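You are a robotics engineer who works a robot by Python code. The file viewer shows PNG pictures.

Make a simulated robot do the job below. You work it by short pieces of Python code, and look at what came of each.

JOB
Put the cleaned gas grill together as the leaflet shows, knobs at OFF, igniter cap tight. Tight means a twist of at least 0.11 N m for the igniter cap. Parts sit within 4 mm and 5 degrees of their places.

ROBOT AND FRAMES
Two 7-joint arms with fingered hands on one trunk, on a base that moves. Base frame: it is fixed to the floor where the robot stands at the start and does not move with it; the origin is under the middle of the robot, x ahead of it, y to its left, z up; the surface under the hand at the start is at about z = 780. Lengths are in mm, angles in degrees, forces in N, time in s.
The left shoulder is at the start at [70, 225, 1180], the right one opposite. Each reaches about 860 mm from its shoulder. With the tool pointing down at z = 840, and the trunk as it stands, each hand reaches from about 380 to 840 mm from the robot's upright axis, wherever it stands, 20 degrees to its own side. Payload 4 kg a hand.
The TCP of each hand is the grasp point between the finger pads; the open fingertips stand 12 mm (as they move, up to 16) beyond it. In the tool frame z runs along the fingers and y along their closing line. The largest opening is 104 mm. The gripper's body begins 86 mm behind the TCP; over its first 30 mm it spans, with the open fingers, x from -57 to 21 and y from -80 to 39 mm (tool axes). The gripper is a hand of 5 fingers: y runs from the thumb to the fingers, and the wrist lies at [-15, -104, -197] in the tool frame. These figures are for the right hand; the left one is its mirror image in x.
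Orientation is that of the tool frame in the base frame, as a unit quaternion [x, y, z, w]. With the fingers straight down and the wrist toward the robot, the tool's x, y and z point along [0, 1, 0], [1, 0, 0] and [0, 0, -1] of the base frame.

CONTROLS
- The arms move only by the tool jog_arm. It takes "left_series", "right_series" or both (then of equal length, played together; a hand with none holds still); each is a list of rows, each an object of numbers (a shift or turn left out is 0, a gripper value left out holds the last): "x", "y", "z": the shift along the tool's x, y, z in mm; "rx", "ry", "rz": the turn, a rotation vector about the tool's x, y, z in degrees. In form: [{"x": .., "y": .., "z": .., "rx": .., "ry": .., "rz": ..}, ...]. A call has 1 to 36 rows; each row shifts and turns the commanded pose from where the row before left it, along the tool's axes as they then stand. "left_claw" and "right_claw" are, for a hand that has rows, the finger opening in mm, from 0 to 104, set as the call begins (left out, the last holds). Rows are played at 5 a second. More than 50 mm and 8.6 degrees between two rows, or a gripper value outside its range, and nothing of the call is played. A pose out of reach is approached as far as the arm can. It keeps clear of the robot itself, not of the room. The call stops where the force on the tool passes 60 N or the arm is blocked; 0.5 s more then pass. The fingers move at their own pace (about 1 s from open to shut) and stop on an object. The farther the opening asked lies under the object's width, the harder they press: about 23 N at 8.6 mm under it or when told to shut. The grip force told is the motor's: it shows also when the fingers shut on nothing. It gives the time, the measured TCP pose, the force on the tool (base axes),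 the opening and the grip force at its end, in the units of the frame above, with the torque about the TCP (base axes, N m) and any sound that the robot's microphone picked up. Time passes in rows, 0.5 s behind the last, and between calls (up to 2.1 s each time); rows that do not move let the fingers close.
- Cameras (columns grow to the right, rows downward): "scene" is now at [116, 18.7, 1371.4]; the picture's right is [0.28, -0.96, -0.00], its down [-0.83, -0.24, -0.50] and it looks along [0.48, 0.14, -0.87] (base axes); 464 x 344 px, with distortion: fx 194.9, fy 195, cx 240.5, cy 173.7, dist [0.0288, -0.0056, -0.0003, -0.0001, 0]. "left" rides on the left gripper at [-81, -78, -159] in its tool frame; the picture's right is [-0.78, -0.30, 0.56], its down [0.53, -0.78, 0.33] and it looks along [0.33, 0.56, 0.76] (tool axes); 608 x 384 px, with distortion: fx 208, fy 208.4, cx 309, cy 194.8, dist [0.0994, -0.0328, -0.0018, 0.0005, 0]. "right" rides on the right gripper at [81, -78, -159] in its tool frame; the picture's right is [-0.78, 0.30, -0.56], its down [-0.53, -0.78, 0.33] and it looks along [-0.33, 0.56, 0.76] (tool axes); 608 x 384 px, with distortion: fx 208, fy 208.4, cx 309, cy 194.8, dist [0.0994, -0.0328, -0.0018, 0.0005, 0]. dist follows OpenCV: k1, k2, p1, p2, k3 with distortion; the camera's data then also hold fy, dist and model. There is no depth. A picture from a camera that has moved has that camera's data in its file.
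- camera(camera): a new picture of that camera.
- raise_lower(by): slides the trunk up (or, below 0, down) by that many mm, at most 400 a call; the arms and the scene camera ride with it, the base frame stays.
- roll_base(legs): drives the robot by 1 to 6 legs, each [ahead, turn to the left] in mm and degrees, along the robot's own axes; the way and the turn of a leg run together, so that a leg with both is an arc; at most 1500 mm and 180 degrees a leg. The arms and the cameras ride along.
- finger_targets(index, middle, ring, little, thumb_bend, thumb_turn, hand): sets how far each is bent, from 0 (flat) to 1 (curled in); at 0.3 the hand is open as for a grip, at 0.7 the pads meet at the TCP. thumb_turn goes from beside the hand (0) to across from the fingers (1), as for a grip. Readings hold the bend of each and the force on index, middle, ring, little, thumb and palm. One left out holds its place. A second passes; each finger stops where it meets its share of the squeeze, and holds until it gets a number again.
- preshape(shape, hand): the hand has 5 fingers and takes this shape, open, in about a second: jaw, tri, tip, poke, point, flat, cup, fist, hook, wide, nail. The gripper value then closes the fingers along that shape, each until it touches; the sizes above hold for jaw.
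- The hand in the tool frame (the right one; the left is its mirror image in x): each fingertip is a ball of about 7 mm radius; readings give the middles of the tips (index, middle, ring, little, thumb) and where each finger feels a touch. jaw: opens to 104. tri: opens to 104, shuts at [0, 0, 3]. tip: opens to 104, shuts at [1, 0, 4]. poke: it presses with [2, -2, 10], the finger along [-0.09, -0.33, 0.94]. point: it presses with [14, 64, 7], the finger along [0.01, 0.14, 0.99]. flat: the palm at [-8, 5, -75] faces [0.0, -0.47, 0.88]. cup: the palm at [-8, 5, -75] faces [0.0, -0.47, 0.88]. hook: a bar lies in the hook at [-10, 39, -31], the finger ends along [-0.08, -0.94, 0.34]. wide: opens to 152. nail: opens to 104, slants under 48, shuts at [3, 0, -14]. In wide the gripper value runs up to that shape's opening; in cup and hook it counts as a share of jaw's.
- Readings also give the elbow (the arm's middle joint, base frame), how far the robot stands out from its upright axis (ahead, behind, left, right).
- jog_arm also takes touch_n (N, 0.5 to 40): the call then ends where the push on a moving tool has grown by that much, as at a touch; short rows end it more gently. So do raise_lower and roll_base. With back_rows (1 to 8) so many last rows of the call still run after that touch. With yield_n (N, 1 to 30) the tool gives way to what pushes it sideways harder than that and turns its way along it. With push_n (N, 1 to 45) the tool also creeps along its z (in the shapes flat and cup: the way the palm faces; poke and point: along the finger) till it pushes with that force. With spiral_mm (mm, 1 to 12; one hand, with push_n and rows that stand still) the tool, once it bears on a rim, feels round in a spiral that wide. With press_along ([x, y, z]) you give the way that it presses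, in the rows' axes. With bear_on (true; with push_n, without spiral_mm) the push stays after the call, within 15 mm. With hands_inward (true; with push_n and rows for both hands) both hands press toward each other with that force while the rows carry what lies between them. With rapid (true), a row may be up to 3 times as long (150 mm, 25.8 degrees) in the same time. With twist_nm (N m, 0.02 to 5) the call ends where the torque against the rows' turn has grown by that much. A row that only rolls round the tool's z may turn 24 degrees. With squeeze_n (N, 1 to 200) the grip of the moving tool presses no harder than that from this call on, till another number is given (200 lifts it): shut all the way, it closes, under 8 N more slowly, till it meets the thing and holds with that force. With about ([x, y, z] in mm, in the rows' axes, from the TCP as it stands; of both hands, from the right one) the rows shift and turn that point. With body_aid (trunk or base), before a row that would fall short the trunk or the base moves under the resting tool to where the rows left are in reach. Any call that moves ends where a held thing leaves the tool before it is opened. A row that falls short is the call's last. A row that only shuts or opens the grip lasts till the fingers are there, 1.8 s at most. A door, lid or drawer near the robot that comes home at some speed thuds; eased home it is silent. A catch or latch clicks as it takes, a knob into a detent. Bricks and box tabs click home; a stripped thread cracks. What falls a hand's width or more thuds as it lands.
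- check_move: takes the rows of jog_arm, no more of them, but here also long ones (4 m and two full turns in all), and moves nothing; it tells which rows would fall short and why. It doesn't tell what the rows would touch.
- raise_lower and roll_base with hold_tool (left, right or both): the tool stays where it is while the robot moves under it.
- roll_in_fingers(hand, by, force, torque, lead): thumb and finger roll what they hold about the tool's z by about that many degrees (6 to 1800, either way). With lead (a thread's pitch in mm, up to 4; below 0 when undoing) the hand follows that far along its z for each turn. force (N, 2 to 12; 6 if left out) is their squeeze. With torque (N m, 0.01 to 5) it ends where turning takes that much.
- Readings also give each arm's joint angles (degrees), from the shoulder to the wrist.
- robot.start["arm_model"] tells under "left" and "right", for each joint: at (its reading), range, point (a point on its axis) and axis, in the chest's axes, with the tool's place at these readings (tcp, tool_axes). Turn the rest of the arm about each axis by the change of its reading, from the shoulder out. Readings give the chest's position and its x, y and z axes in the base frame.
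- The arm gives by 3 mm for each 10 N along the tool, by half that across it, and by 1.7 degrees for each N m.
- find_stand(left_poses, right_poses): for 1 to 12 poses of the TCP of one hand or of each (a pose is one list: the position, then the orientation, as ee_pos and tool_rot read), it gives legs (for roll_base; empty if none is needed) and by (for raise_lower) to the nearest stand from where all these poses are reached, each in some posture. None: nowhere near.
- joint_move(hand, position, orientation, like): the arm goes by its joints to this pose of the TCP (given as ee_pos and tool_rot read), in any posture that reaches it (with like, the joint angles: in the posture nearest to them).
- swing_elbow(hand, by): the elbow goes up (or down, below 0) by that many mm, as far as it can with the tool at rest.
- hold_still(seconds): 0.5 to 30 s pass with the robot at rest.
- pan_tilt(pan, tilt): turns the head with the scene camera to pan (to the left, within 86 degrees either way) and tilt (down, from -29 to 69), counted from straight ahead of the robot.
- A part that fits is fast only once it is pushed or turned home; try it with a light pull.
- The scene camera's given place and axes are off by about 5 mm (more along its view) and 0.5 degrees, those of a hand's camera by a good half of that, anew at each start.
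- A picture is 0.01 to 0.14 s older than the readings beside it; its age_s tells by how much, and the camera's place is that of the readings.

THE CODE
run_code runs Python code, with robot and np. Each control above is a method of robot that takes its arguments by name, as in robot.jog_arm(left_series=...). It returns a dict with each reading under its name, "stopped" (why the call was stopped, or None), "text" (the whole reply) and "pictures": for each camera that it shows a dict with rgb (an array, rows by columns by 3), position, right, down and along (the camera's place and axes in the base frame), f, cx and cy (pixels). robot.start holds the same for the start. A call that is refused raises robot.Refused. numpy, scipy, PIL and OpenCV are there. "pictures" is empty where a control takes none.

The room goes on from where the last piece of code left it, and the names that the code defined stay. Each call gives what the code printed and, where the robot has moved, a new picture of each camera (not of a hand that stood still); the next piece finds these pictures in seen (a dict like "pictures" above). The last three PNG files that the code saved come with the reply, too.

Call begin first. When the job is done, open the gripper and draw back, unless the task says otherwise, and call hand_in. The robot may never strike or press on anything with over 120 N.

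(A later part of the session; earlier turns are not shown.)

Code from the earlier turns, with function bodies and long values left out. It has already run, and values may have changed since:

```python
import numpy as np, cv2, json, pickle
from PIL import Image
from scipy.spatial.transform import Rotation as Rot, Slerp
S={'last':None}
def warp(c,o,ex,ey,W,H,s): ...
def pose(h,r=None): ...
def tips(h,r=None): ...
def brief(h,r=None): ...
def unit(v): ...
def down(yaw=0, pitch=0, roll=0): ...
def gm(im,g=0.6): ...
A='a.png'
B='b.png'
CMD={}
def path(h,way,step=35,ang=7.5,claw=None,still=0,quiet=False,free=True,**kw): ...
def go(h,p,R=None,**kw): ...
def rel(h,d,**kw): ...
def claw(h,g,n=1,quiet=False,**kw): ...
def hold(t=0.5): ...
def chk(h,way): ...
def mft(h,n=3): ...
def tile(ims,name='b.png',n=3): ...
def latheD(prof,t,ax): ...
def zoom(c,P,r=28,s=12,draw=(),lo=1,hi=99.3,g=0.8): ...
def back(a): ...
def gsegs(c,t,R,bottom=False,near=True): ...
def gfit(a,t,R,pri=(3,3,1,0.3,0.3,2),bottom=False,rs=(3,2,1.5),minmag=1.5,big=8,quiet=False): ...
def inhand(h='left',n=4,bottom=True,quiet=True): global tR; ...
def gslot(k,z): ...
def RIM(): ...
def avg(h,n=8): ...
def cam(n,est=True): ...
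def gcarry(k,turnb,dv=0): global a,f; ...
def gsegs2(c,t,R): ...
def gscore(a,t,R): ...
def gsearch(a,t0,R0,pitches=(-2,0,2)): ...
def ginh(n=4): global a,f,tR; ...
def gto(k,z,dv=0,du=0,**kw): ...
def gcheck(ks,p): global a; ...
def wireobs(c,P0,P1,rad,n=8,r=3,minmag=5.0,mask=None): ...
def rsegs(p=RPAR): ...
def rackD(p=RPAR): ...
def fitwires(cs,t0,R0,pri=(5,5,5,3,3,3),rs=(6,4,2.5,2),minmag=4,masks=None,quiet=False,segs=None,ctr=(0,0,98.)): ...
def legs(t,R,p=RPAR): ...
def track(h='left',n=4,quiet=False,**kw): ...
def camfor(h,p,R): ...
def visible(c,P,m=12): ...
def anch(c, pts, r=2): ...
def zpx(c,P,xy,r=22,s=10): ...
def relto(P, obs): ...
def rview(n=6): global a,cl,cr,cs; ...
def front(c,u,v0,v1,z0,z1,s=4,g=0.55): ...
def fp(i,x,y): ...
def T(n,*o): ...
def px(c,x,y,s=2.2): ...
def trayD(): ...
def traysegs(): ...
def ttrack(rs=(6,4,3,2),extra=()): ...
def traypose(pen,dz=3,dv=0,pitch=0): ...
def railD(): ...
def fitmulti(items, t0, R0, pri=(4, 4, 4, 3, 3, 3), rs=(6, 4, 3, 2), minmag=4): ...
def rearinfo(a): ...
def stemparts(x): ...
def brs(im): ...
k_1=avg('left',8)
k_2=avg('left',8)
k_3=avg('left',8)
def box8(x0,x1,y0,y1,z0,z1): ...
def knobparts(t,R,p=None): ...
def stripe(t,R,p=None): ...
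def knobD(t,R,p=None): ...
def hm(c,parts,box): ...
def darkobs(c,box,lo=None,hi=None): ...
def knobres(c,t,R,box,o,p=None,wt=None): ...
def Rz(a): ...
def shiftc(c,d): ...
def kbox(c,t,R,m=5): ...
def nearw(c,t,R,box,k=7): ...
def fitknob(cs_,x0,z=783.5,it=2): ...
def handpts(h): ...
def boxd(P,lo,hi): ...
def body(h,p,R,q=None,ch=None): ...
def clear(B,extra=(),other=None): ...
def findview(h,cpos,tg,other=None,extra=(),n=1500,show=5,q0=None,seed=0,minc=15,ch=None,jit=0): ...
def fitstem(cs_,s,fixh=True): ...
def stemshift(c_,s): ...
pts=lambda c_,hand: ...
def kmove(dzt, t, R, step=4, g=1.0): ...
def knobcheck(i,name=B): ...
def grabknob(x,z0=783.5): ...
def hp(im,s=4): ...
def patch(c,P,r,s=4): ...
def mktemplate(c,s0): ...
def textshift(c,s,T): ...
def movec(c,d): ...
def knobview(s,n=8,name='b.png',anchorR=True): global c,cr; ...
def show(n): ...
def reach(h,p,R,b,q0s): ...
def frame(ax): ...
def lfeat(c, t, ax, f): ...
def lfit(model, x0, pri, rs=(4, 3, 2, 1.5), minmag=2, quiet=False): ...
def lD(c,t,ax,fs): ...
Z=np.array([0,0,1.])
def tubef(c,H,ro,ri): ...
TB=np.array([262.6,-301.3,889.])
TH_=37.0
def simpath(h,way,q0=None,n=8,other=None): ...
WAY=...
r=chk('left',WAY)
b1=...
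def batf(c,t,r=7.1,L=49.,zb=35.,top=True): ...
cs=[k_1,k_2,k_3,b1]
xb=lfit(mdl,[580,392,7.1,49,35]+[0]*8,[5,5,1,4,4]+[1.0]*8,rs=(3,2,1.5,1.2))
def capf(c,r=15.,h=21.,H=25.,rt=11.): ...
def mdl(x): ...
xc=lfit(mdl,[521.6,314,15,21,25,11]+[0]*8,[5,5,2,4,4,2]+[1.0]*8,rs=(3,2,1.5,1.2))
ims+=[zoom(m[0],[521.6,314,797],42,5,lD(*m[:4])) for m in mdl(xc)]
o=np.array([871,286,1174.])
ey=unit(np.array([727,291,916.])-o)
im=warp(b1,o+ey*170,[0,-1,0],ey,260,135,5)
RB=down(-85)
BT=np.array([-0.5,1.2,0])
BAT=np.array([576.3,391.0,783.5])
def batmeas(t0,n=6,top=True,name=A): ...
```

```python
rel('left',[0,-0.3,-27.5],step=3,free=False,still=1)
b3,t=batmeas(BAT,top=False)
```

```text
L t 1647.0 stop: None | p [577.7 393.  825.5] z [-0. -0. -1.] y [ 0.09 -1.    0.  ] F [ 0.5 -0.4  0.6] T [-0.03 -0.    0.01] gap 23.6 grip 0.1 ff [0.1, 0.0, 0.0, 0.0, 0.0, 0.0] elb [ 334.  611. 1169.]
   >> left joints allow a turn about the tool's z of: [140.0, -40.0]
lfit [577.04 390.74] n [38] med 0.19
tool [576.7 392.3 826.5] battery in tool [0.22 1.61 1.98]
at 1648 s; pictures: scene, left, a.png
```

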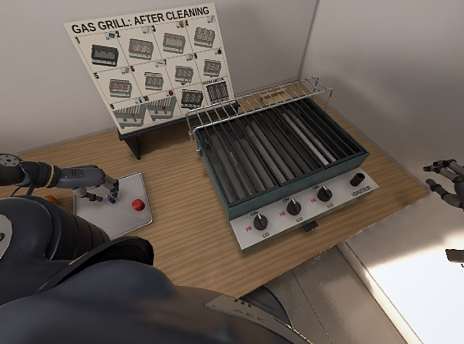

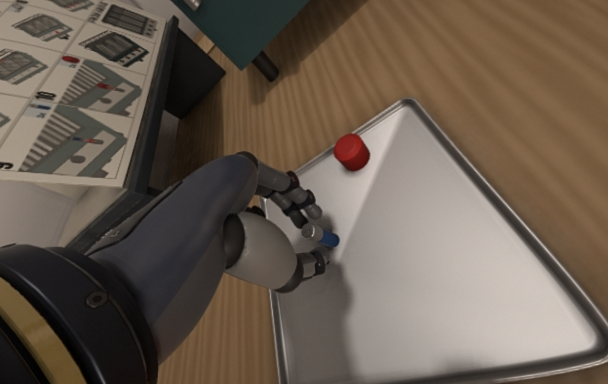

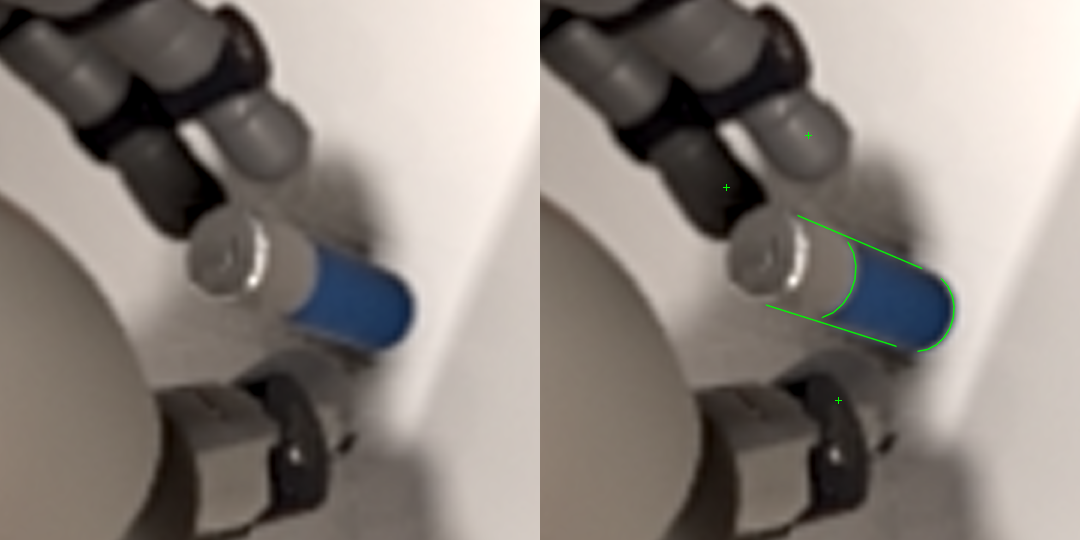

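```python
claw('left',16,n=2,squeeze_n=6)
claw('left',0,n=4,squeeze_n=6)
p,R=pose('left'); print(((np.array(tips('left'))-p)@R).round(1))
b4,t=batmeas(BAT,top=False)
```

```text
L t 1648.9 stop: None | p [577.7 393.  825.7] z [-0. -0. -1.] y [ 0.09 -1.    0.  ] F [ 0.2 -0.   0.6] T [ 0.02 -0.    0.  ] gap 16.0 grip 0.1 ff [0.1, 0.0, 0.1, 0.1, 0.1, 0.0] elb [ 334.  611. 1169.]
   >> left_mean force: [0.21, -0.07, 0.1] | right_mean force: [-0.15, 0.16, -0.03] | left joints allow a turn about the tool's z of: [140.0, -40.0]
L t 1650.4 stop: None | p [577.7 393.  825.7] z [-0. -0. -1.] y [ 0.09 -1.    0.  ] F [0.4 0.8 0.1] T [0.   0.   0.01] gap 6.7 grip 4.7 ff [2.5, 2.2, 0.1, 0.1, 3.9, 0.0] elb [ 334.  611. 1169.]
   >> left_mean force: [0.13, 0.18, -0.1] | left_touch: [[-4.3, 7.8, 3.6], [4.2, 5.3, 3.9], -, -, [-1.0, -4.5, 3.4]] | right_mean force: [0.1, -0.18, 0.25] | left joints allow a turn about the tool's z of: [140.0, -40.0]
[[ -8.8  12.4   3.6]
 [  8.5   8.5   4. ]
 [ 25.9  -7.2 -61.2]
 [ 36.5  -8.4 -67.9]
 [  0.7 -10.    3.2]]
lfit [577.19 390.82] n [37] med 0.24
tool [576.6 392.4 826.4] battery in tool [0.44 1.61 1.89]
at 1651 s; pictures: scene, left, a.png
```

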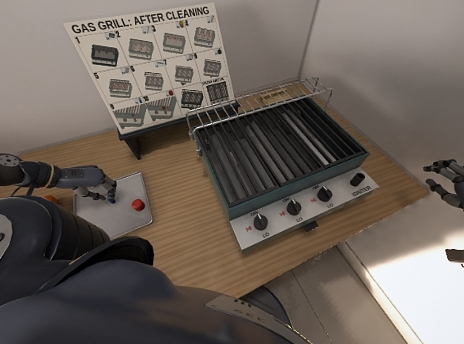

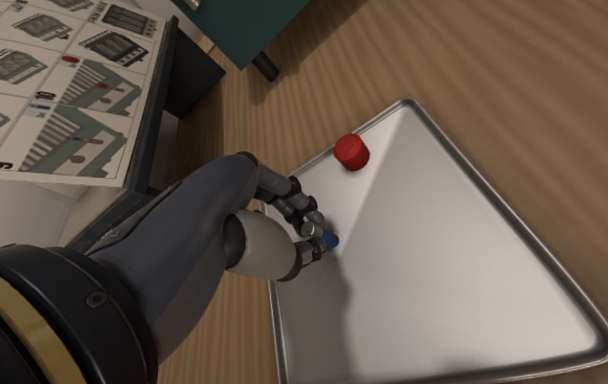

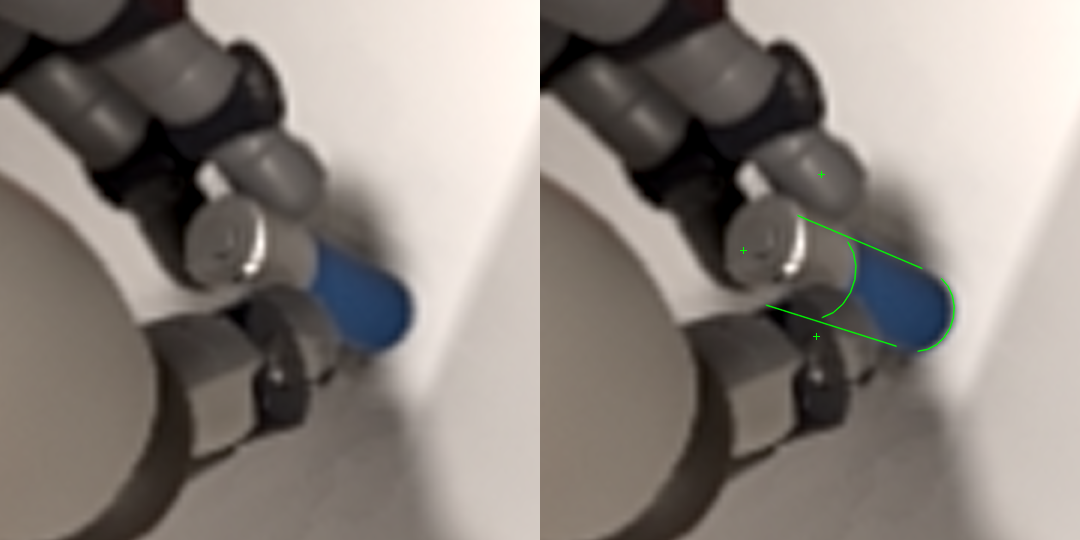

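```python
def tt(h='left'):
    p,R=pose(h); print(((np.array(tips(h))-p)@R)[[0,1,4]].round(1).tolist(),S['last'].get(h+'_touch'))
hold(1.5); tt(); brief('left')
rel('left',[0,0,12],step=3,free=False,still=2); tt()
def batin(c,x0,top=True,extra=()):
    # x: position of the point 39 mm over the bottom (tool frame), tilt about tool x,y
    p,R=c['tool']
    def T(x):
        ax=R@unit([np.tan(np.radians(x[3])),np.tan(np.radians(x[4])),-1]); return p+R@x[:3]-39*ax,ax
    fs=[('sil',6.9,3,28,1,10),('sil',6.9,3,28,-1,10),('arc',6.9,0,-70,70,10),('arc',6.9,33,-50,50,8),('arc',6.9,47.5,120,240,8)]
    m=lambda x:[(c,*T(x),fs,1)]
    x=lfit(m,x0,[1,1,.7,5,5],rs=(2.5,2,1.5)); return x,T(x),lD(*m(x)[0][:4])
hold(.5); c=avg('left',6); xi,(t,ax),D=batin(c,[0.3,2.2,3.9,0,1])
tile([zoom(c,t+ax*30,40,7),zoom(c,t+ax*30,40,7,D)],A,2)
```

```text
[[-8.8, 12.4, 3.6], [8.5, 8.5, 4.0], [0.7, -10.0, 3.2]] [[-4.2, 8.1, 4.5], [4.1, 5.7, 4.6], None, None, [-1.0, -4.5, 2.6]]
L t 1652.4 stop: None | p [577.7 393.  825.6] z [-0. -0. -1.] y [ 0.09 -1.    0.  ] F [-0.8 -0.4 -0.9] T [ 0.   -0.03  0.01] gap 7.2 grip 4.3 ff [2.7, 2.1, 0.1, 0.0, 3.9, 0.0] elb [ 334.  611. 1169.]
   >> left_mean force: [-0.04, 0.19, -0.06] | left_touch: [[-4.2, 8.1, 4.5], [4.1, 5.7, 4.6], -, -, [-1.0, -4.5, 2.6]] | right_mean force: [-0.21, 0.21, 0.2]
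L t 1653.7 stop: None | p [576.6 393.3 836.6] z [-0. -0. -1.] y [ 0.09 -1.    0.  ] F [ 0.3 -1.2 -0.6] T [ 0.04 -0.01  0.01] gap 7.2 grip 4.5 ff [2.6, 2.1, 0.0, 0.1, 4.0, 0.1] elb [ 330.  613. 1177.]
   >> left_mean force: [0.08, -0.2, -0.4] | left_touch: [[-4.9, 8.5, 3.9], [3.2, 5.8, 4.0], -, -, [-1.2, -3.0, 3.1]] | right_mean force: [0.44, -0.15, 0.37] | left joints allow a turn about the tool's z of: [140.0, -40.0]
[[-8.8, 12.4, 3.6], [8.5, 8.5, 4.0], [0.7, -10.0, 3.2]] [[-4.9, 8.5, 3.9], [3.2, 5.8, 4.0], None, None, [-1.2, -3.0, 3.1]]
lfit [ 0.07  2.68  3.79 -0.79  1.51] n [46] med 0.33
at 1654 s; pictures: scene, left, a.png
```

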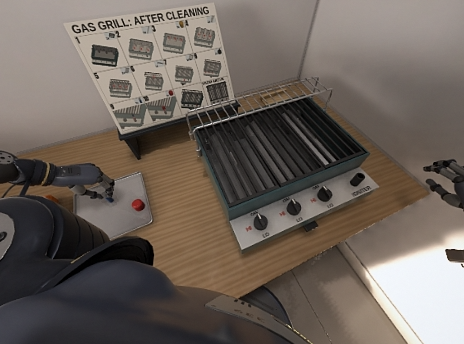

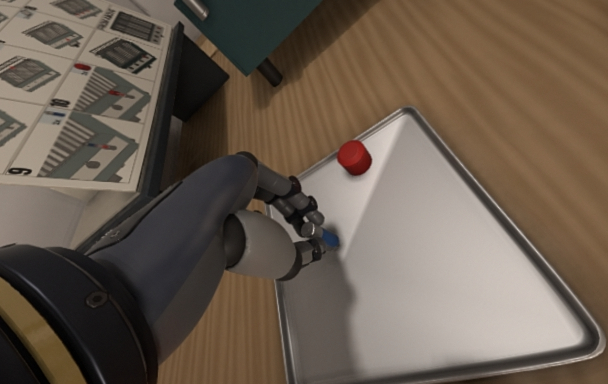

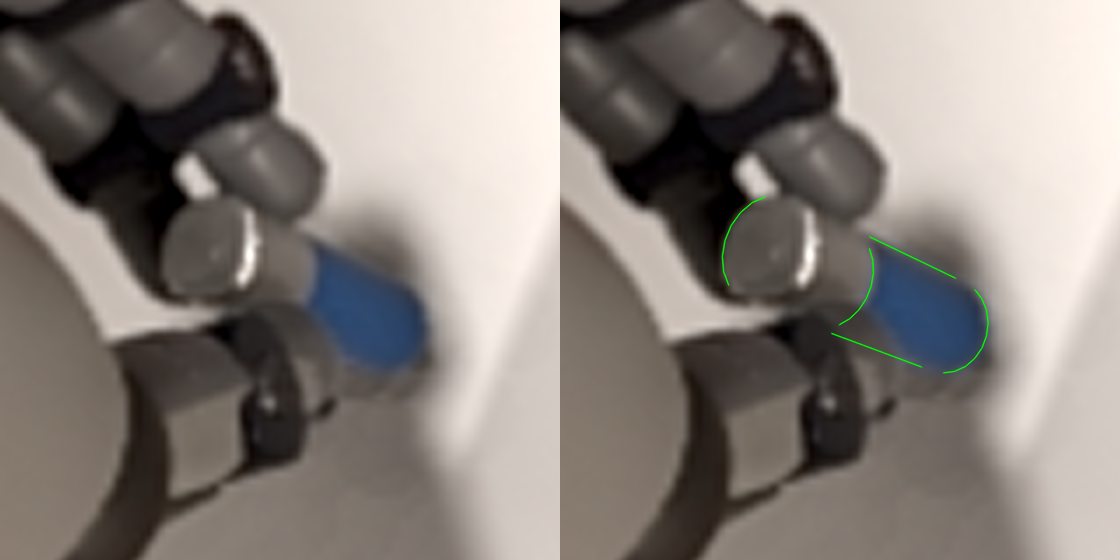

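```python
RI=down(-91)
WAYB=[([577,392,905],down(-85)),([560,300,990],down(-105)),([465,140,1040],down(-122)),([430,-60,1040],down(-102)),([275,-290,1030],down(-91)),(np.r_[TB[:2],986]-RI@[0.1,2,0],RI)]
simpath('left',WAYB); r=chk('left',WAYB)
if 'every row is in reach' in r['text']:
    path('left',WAYB[:-1],step=22,ang=5); tt()
    go('left',*WAYB[-1],step=10,still=1); tt()
    hold(.5); c=avg('left',8); cr=avg('right',8)
    xi,(t,ax),D=batin(c,xi); D=D+latheD([(0,11.6,TH_,11.6),(TH_,8,TH_,8)],TB,Z); print(t.round(1),ax.round(3))
    D2=latheD([(0,6.9,33,6.9),(47.5,6.9,47.5,6.9)],t,ax)+latheD([(0,11.6,TH_,11.6)],TB,Z)
    tile([zoom(c,t+ax*10,42,7),zoom(cr,t+[0,0,5],70,4.2),zoom(c,t+ax*10,42,7,D),zoom(cr,t+[0,0,5],70,4.2,D2)],A,2)
```

```text
[577. 392. 905.] m 16 clr 48 q [  84.  131. -103.  108.  125.  -56.  -74.] elb [ 312.  616. 1198.]
[560. 300. 990.] m 17 clr 79 q [ 82. 121. -85. 115. 127. -70. -68.] elb [ 366.  598. 1206.]
[ 465.  140. 1040.] m 14 clr 49 q [ 82.  97. -71. 130. 122. -69. -42.] elb [ 477.  523. 1193.]
[ 430.  -60. 1040.] m 14 clr 40 q [ 85.  59. -74. 122.  87. -65.  12.] elb [ 568.  326. 1174.]
[ 275. -290. 1030.] m 24 clr 62 q [ 90.   9. -82.  89.  66. -69.  42.] elb [ 475.   62. 1185.]
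[ 262.53 -299.3   986.  ] m 30 clr 19 q [ 86.   7. -85.  87.  61. -66.  44.] elb [ 465.   53. 1162.]
every row is in reach
L t 1663.5 stop: None | p [ 272.7 -289.5 1026.2] z [-0.  0. -1.] y [-0.02 -1.   -0.  ] F [ 0.  -0.4  0.4] T [ 0.04 -0.02  0.02] gap 6.1 grip 4.0 ff [2.2, 2.1, 0.1, 0.0, 3.3, 0.0] elb [ 473.   59. 1185.]
   >> left_touch: [[-4.4, 7.5, 4.3], [4.6, 7.3, 3.8], -, -, [-0.9, -4.6, 3.2]] | left joints allow a turn about the tool's z of: [100.0, -90.0]
[[-8.8, 12.4, 3.6], [8.5, 8.5, 4.0], [0.1, -10.9, 3.4]] [[-4.4, 7.5, 4.3], [4.6, 7.3, 3.8], None, None, [-0.9, -4.6, 3.2]]
L t 1664.9 stop: None | p [ 259.9 -300.1  984.3] z [-0.  0. -1.] y [-0.02 -1.   -0.  ] F [-0.6  0.5 -0.7] T [0.01 0.01 0.  ] gap 6.1 grip 3.9 ff [2.2, 2.1, 0.0, 0.0, 3.2, 0.0] elb [ 459.   51. 1161.]
   >> left_touch: [[-5.0, 8.3, 3.6], [4.4, 6.2, 3.7], -, -, [-1.5, -5.5, 2.8]] | left joints allow a turn about the tool's z of: [90.0, -90.0]
[[-8.8, 12.4, 3.6], [8.5, 8.5, 4.0], [0.1, -10.9, 3.4]] [[-5.0, 8.3, 3.6], [4.4, 6.2, 3.7], None, None, [-1.5, -5.5, 2.8]]
lfit [ 0.17  2.78  4.11 -0.89  1.58] n [46] med 0.2
[ 260.2 -301.   941.3] [-0.01 -0.03  1.  ]
at 1665 s; pictures: scene, left, a.png
```

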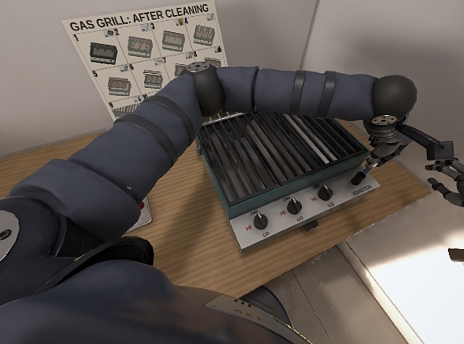

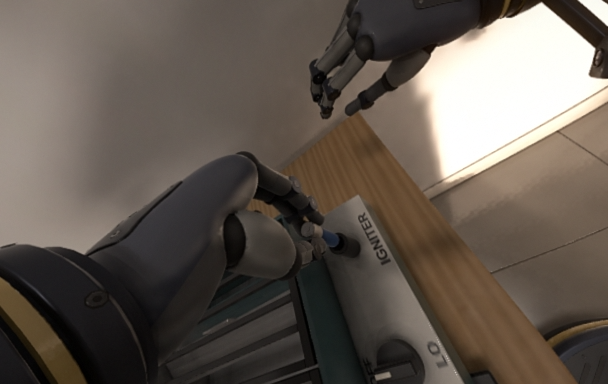

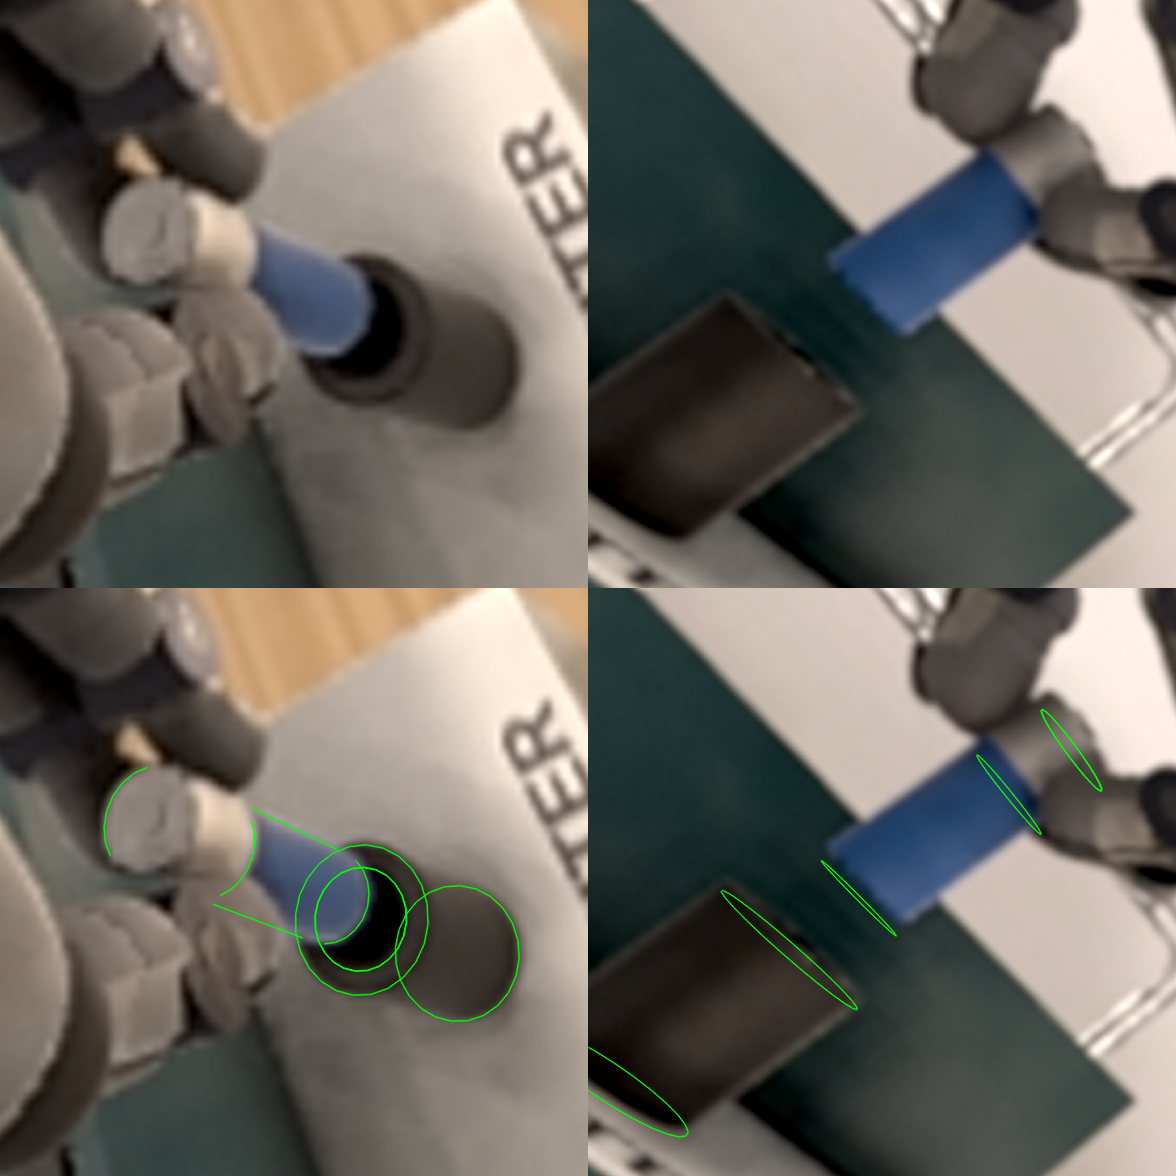

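```python
def batview(x0,n=8,name=A,new=True,dz=None):
    global c,cr
    if new: hold(.5); c=avg('left',n); cr=avg('right',n)
    p,R=c['tool']
    def T(x):
        ax=R@unit([np.tan(np.radians(x[3])),np.tan(np.radians(x[4])),-1]); return p+R@x[:3]-39*ax,ax
    t0,_=T(x0); lo=max(3,TB[2]+TH_+4-t0[2]); out=t0[2]>TB[2]+TH_+1
    fL=[('sil',6.9,lo+6,28,-1,8),('arc',6.9,33,-50,40,8),('arc',6.9,47.5,90,270,12)]+([('arc',6.9,0,-70,70,10)] if out else [])
    fR=[('sil',6.9,lo,30,1,10),('sil',6.9,lo,30,-1,10),('arc',6.9,33,-50,50,8)]+([('arc',6.9,0,-50,50,6)] if out else [])
    tL=[('sil',11.6,4,26,1,6),('sil',11.6,4,26,-1,6),('arc',11.6,0,-75,75,14)]+([('arc',8,TH_,-70,70,8)] if t0[2]>TB[2]+TH_+6 else [])
    tR=[('sil',11.6,4,TH_-4,1,10),('sil',11.6,4,TH_-4,-1,10),('arc',11.6,TH_,-55,55,8),('arc',11.6,0,-60,60,8)]
    def m(x):
        a,b=shiftc(c,x[5:7]),shiftc(cr,x[7:9]); return [(a,*T(x),fL,1),(b,*T(x),fR,.8),(a,TB,Z,tL,1),(b,TB,Z,tR,.8)]
    x=lfit(m,x0,[.7,.7,.7,2,2,3,3,3,3],rs=(2.5,2,1.5)); t,ax=T(x); M=m(x)
    print('bottom - tube top',(t-TB-[0,0,TH_]).round(2),'tilt u,v',np.degrees(ax[:2]).round(1))
    tile([zoom(M[0][0],t+ax*15,42,7),zoom(M[1][0],t+[0,0,8],70,4.2),zoom(M[0][0],t+ax*15,42,7,lD(*M[0][:4])+lD(*M[2][:4])),zoom(M[1][0],t+[0,0,8],70,4.2,lD(*M[1][:4])+lD(*M[3][:4]))],name,2)
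    return x,t,ax
xv,t,ax=batview(np.r_[xi,0,0,0,-2],new=False)
```

```text
lfit [-0.61  1.78  2.75 -0.98  1.2  -0.06 -0.41  1.55 -1.51] n [38, 34, 34, 36] med 0.21
bottom - tube top [-3.1   1.05 16.6 ] tilt u,v [-0.9 -1.3]
at 1665 s; pictures: a.png
```

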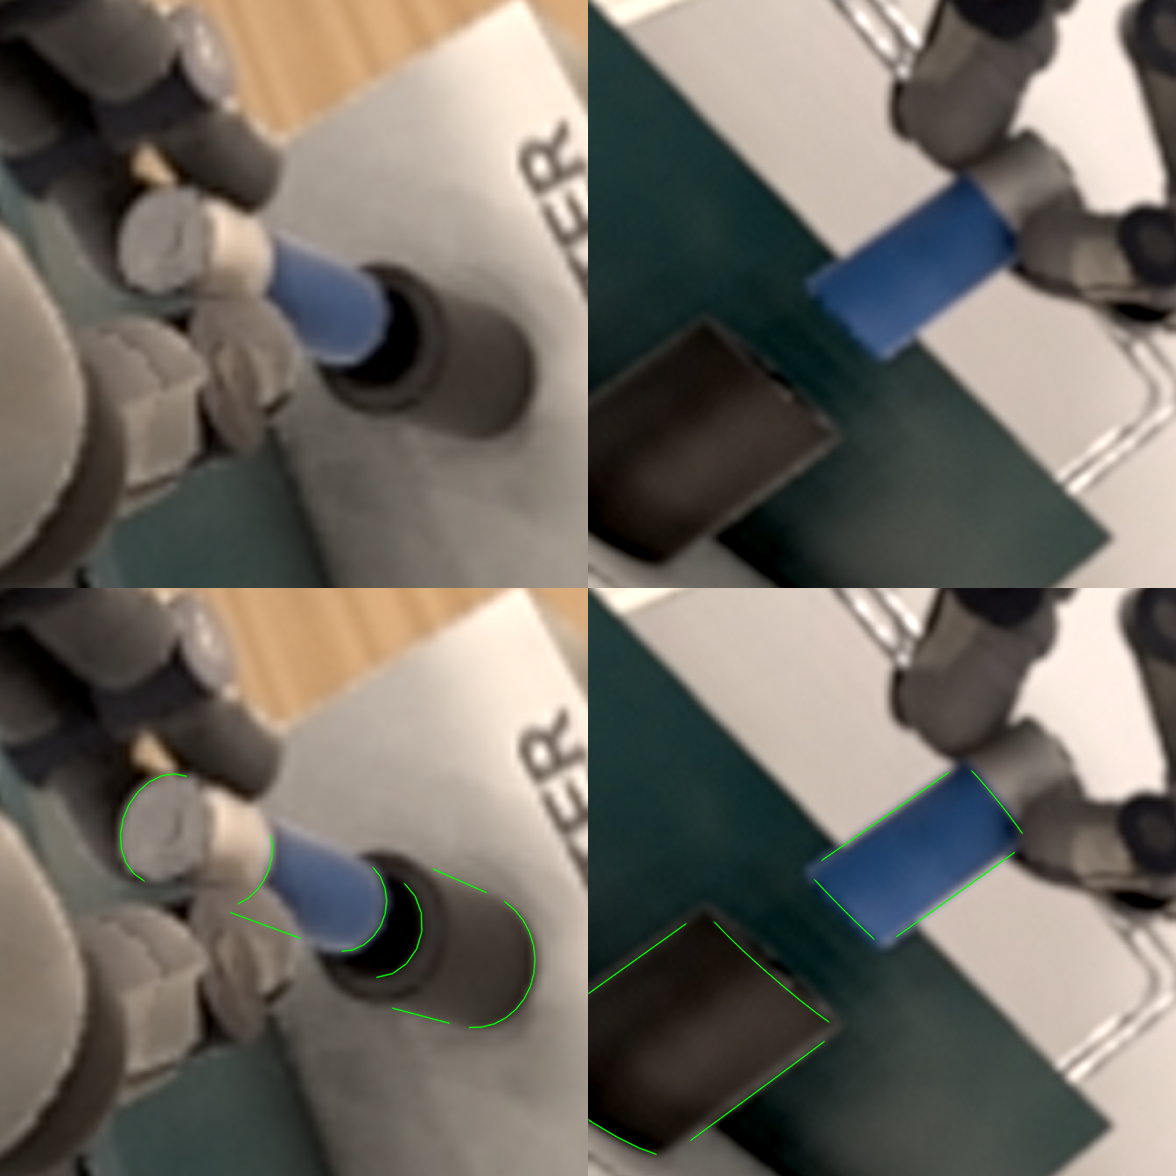

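```python
TH_=38.0
def batview(x0,n=8,name=A,new=True,dz=None):
    global c,cr
    if new: hold(.5); c=avg('left',n); cr=avg('right',n)
    p,R=c['tool']
    def T(x):
        ax=R@unit([np.tan(np.radians(x[3])),np.tan(np.radians(x[4])),-1]); return p+R@x[:3]-39*ax,ax
    t0,_=T(x0); lo=max(3,TB[2]+TH_+4-t0[2]); out=t0[2]>TB[2]+TH_+1
    fL=[('sil',6.9,lo+3,max(30,lo+5),1,8),('arc',6.9,33,-30,50,8),('arc',6.9,47.5,90,270,12)]+([('arc',6.9,0,-70,70,10)] if out else [])
    fR=[('sil',6.9,lo,max(30,lo+2),1,10),('sil',6.9,lo,max(30,lo+2),-1,10),('arc',6.9,33,-50,50,8)]+([('arc',6.9,0,-50,50,6)] if out else [])
    tL=[('sil',11.6,4,26,1,6),('sil',11.6,4,26,-1,6),('arc',11.6,0,-75,75,14)]+([('arc',8,TH_,-70,70,8)] if t0[2]>TB[2]+TH_+8 else [])
    tR=[('sil',11.6,4,TH_-4,1,10),('sil',11.6,4,TH_-4,-1,10),('arc',11.6,TH_,-55,55,8),('arc',11.6,0,-60,60,8)]
    def m(x):
        a,b=shiftc(c,x[5:7]),shiftc(cr,x[7:9]); return [(a,*T(x),fL,1),(b,*T(x),fR,.8),(a,TB,Z,tL,1),(b,TB,Z,tR,.8)]
    x=lfit(m,x0,[.7,.7,.7,2,2,3,3,3,3],rs=(2.5,2,1.5)); t,ax=T(x); M=m(x)
    print('bottom - tube top',(t-TB-[0,0,TH_]).round(2),'tilt u,v',np.degrees(ax[:2]).round(1))
    tile([zoom(M[0][0],t+ax*15,42,7),zoom(M[1][0],t+[0,0,8],70,4.2),zoom(M[0][0],t+ax*15,42,7,lD(*M[0][:4])+lD(*M[2][:4])),zoom(M[1][0],t+[0,0,8],70,4.2,lD(*M[1][:4])+lD(*M[3][:4]))],name,2)
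    return x,t,ax
xv,t,ax=batview(xv,new=False)
def lmove(t,ax,dz,g=1.0,step=3,**kw):
    Q=Rot.from_rotvec(np.cross(ax,Z)*g).as_matrix(); p0,R0=CMD['left']; tg=TB+[0,0,TH_+dz]
    return go('left',tg+Q@(p0-t),Q@R0,step=step,ang=2,free=False,still=1,**kw)
lmove(t,ax,6)
xv,t,ax=batview(xv)
```

```text
lfit [-0.61  1.61  2.24 -1.58  1.14  0.17 -0.28  1.15 -1.01] n [38, 34, 34, 36] med 0.19
bottom - tube top [-2.69  1.17 16.12] tilt u,v [-1.5 -1.2]
L t 1666.6 stop: None | p [ 264.5 -300.   976. ] z [-0.02 -0.02 -1.  ] y [-0.02 -1.    0.02] F [-0.2  0.  -0.3] T [ 0.    0.02 -0.01] gap 6.1 grip 4.1 ff [2.1, 2.1, 0.1, 0.0, 3.3, 0.0] elb [ 471.   60. 1151.]
   >> left_touch: [[-5.1, 7.9, 3.1], [3.3, 5.7, 4.3], -, -, [-0.9, -4.4, 2.9]] | left joints allow a turn about the tool's z of: [100.0, -90.0]
lfit [-0.65  1.64  3.5  -1.24  1.37 -0.65 -0.46  1.15 -1.05] n [37, 34, 26, 36] med 0.2
bottom - tube top [ 1.08 -0.02  6.38] tilt u,v [0.  0.2]
at 1667 s; pictures: scene, left, a.png
```

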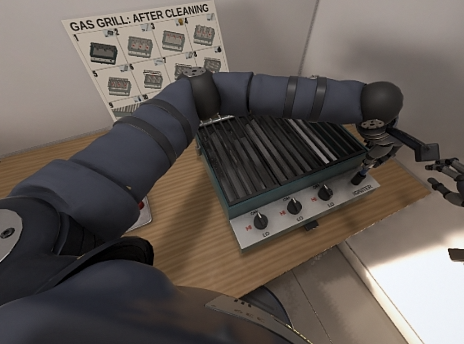

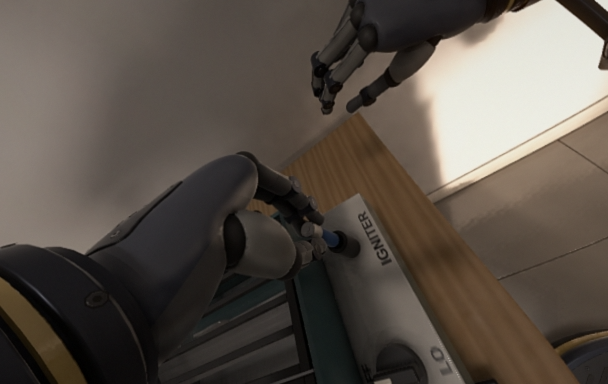

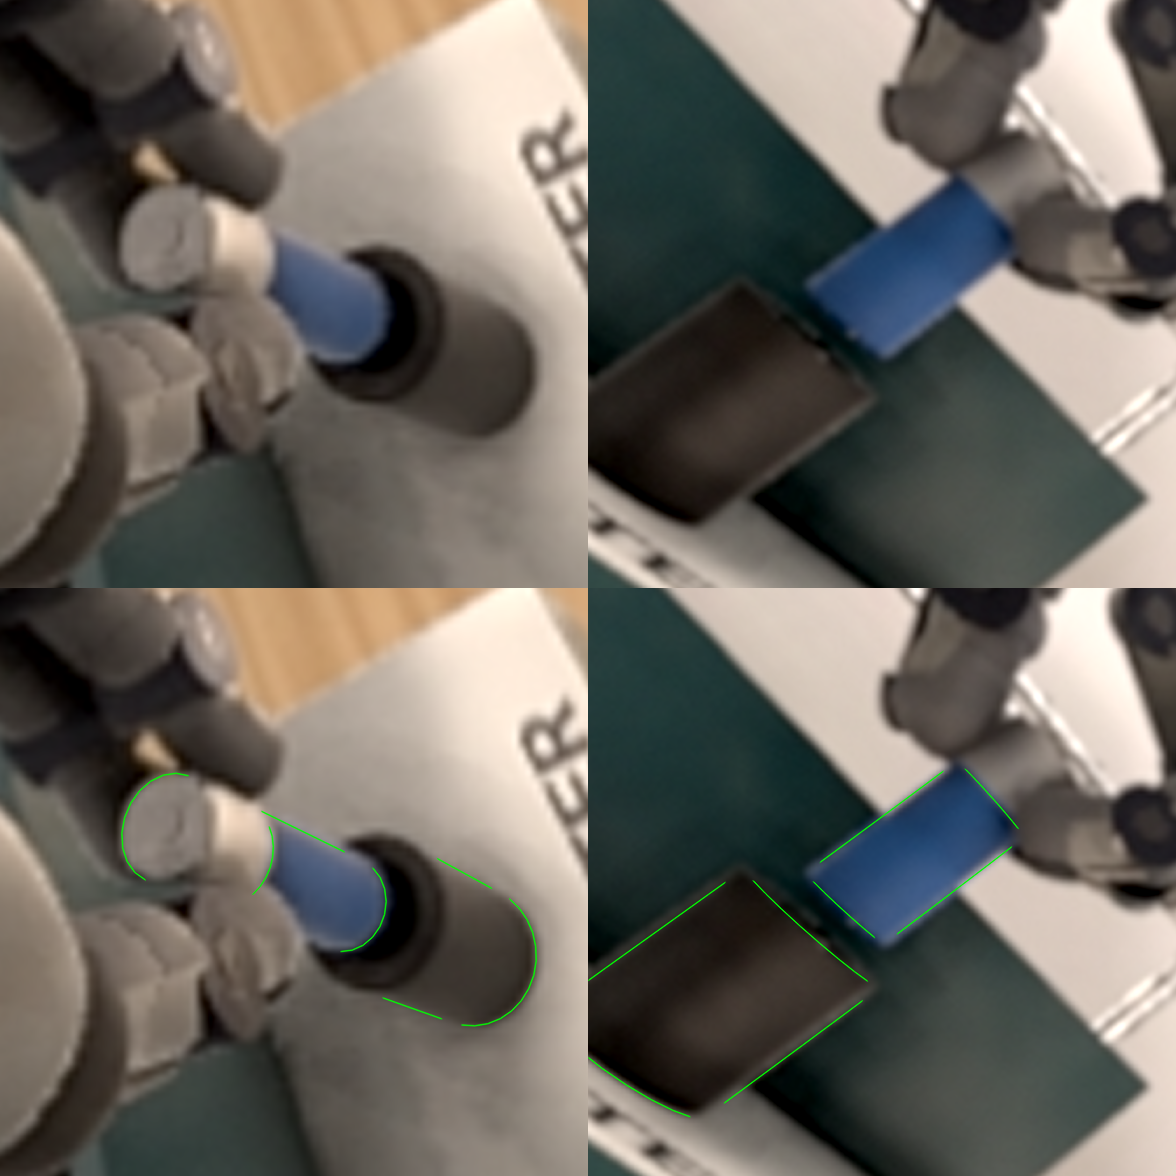

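```python
lmove(t,ax,2.2,g=0,step=1.5,touch_n=2)
xv,t,ax=batview(xv)
```

```text
L t 1668.4 stop: None | p [ 263.  -299.2  971.5] z [-0.02 -0.02 -1.  ] y [-0.02 -1.    0.02] F [ 0.1 -0.   0. ] T [-0.02 -0.04  0.01] gap 7.4 grip 5.9 ff [2.8, 1.2, 0.0, 0.1, 3.8, 0.0] elb [ 467.   58. 1149.]
   >> left_touch: [[-6.4, 8.4, 3.3], [5.2, 5.7, 2.8], -, -, [-0.8, -4.1, 3.9]] | left joints allow a turn about the tool's z of: [100.0, -90.0]
lfit [-0.83  2.58  2.68 -1.15  3.02 -0.43  0.13  1.22 -1.12] n [38, 34, 26, 35] med 0.18
bottom - tube top [-0.04  0.63  2.56] tilt u,v [ 0.  -1.6]
at 1669 s; pictures: scene, left, a.png
```

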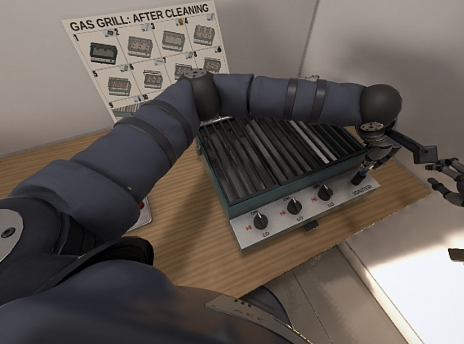

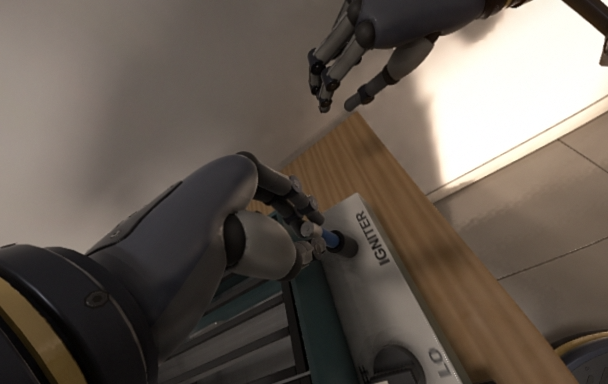

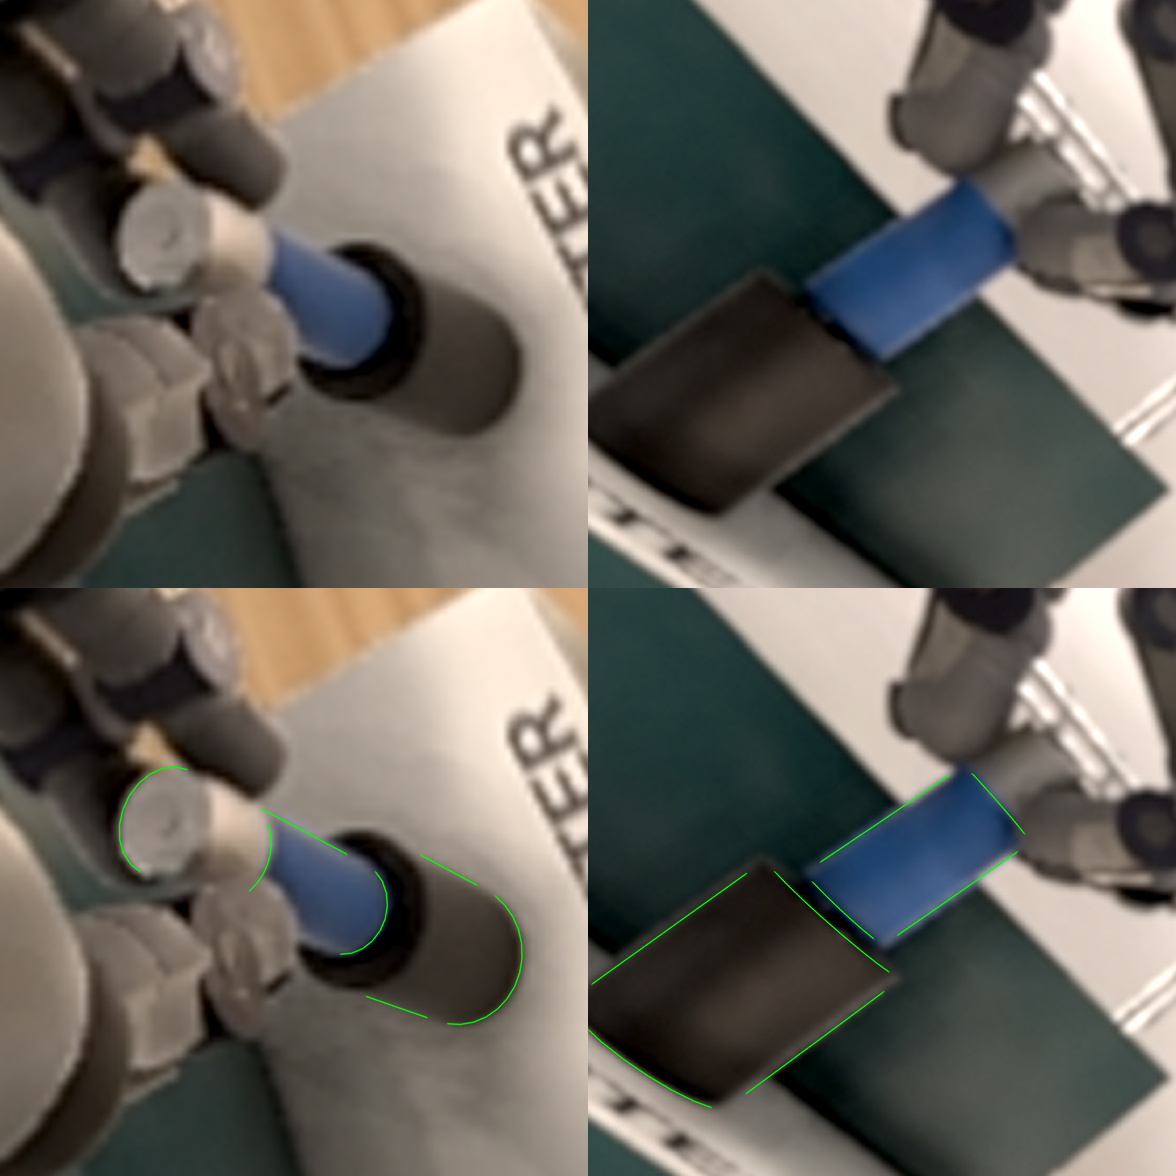

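```python
rel('left',[0,-0.6,-1],step=1,free=False,quiet=True,touch_n=2)
r=rel('left',[0,0,-11],step=1.5,free=False,touch_n=2,still=1); tt()
xv,t,ax=batview(xv)
```

```text
L t 1671.8 stop: None | p [ 265.4 -300.9  958. ] z [-0.02 -0.02 -1.  ] y [-0.02 -1.    0.02] F [-0.9  0.3 -0.4] T [ 0.02  0.02 -0.04] gap 8.2 grip 6.6 ff [3.1, 1.5, 0.1, 0.1, 4.1, 0.1] elb [ 466.   60. 1140.]
   >> left_touch: [[-4.9, 7.5, 3.0], [4.9, 4.7, 3.7], -, -, [0.0, -4.2, 2.5]] | left joints allow a turn about the tool's z of: [100.0, -90.0]
[[-9.2, 10.8, 3.0], [8.9, 8.6, 3.5], [-0.1, -9.4, 2.8]] [[-4.9, 7.5, 3.0], [4.9, 4.7, 3.7], None, None, [0.0, -4.2, 2.5]]
lfit [-0.58  1.93  2.58  2.47  4.46 -0.47 -0.69  1.13 -1.06] n [28, 28, 26, 36] med 0.18
bottom - tube top [-1.22  1.09 -9.95] tilt u,v [ 3.7 -3.1]
at 1672 s; pictures: scene, left, a.png
```

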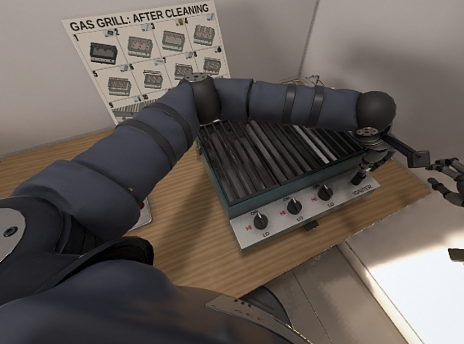

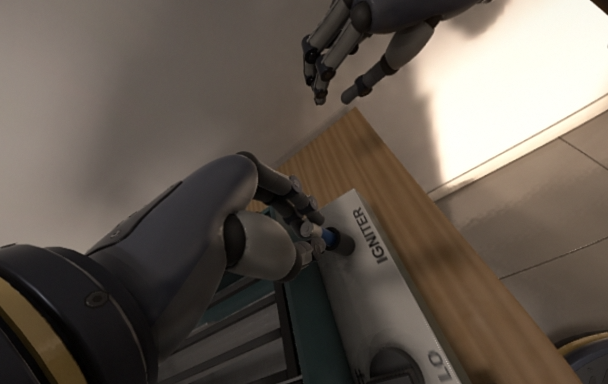

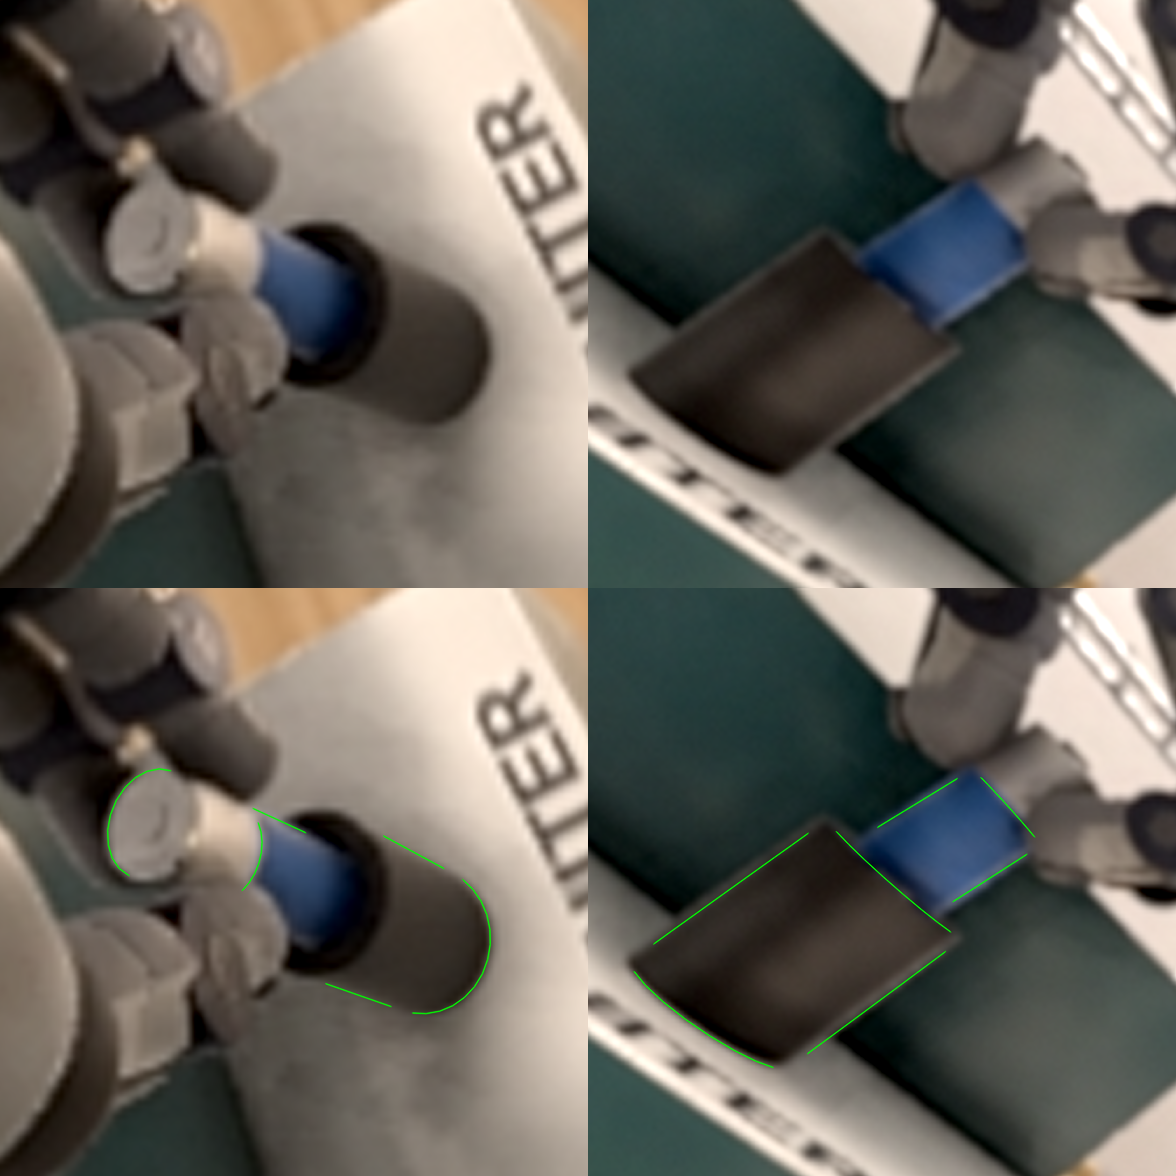

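```python
rel('left',[-1.3,1.0,-3],step=1,free=False,quiet=True,touch_n=3)
r=rel('left',[0,0,-14],step=1.5,free=False,touch_n=3,still=1); tt(); mft('left',2)
xv,t,ax=batview(np.r_[xv[:3],0,2,xv[5:]])
```

```text
L t 1675.8 stop: None | p [ 263.5 -299.3  941.2] z [-0.02 -0.02 -1.  ] y [-0.02 -1.    0.02] F [ 0.1  0.1 -0.6] T [-0.01  0.01  0.01] gap 8.1 grip 5.6 ff [3.6, 1.2, 0.1, 0.1, 4.5, 0.0] elb [ 469.   63. 1135.]
   >> left_touch: [[-6.8, 6.5, 3.5], [5.1, 5.3, 2.0], -, -, [-0.5, -4.5, 3.4]] | left joints allow a turn about the tool's z of: [100.0, -90.0]
[[-9.2, 10.8, 3.0], [8.9, 8.6, 3.5], [-0.1, -9.4, 2.8]] [[-6.8, 6.5, 3.5], [5.1, 5.3, 2.0], None, None, [-0.5, -4.5, 3.4]]
  F [ 0.18 -0.09 -0.32] T [ 0.02  0.02 -0.03] p [ 263.6 -299.2  941.3] cmd [ 263.4 -299.3  942.3]
lfit [-0.91  1.81  2.44  0.24  5.14 -0.5  -0.02  1.13 -1.12] n [28, 28, 26, 35] med 0.17
bottom - tube top [ -0.99   3.   -26.85] tilt u,v [ 1.4 -3.8]
at 1677 s; pictures: scene, left, a.png
```

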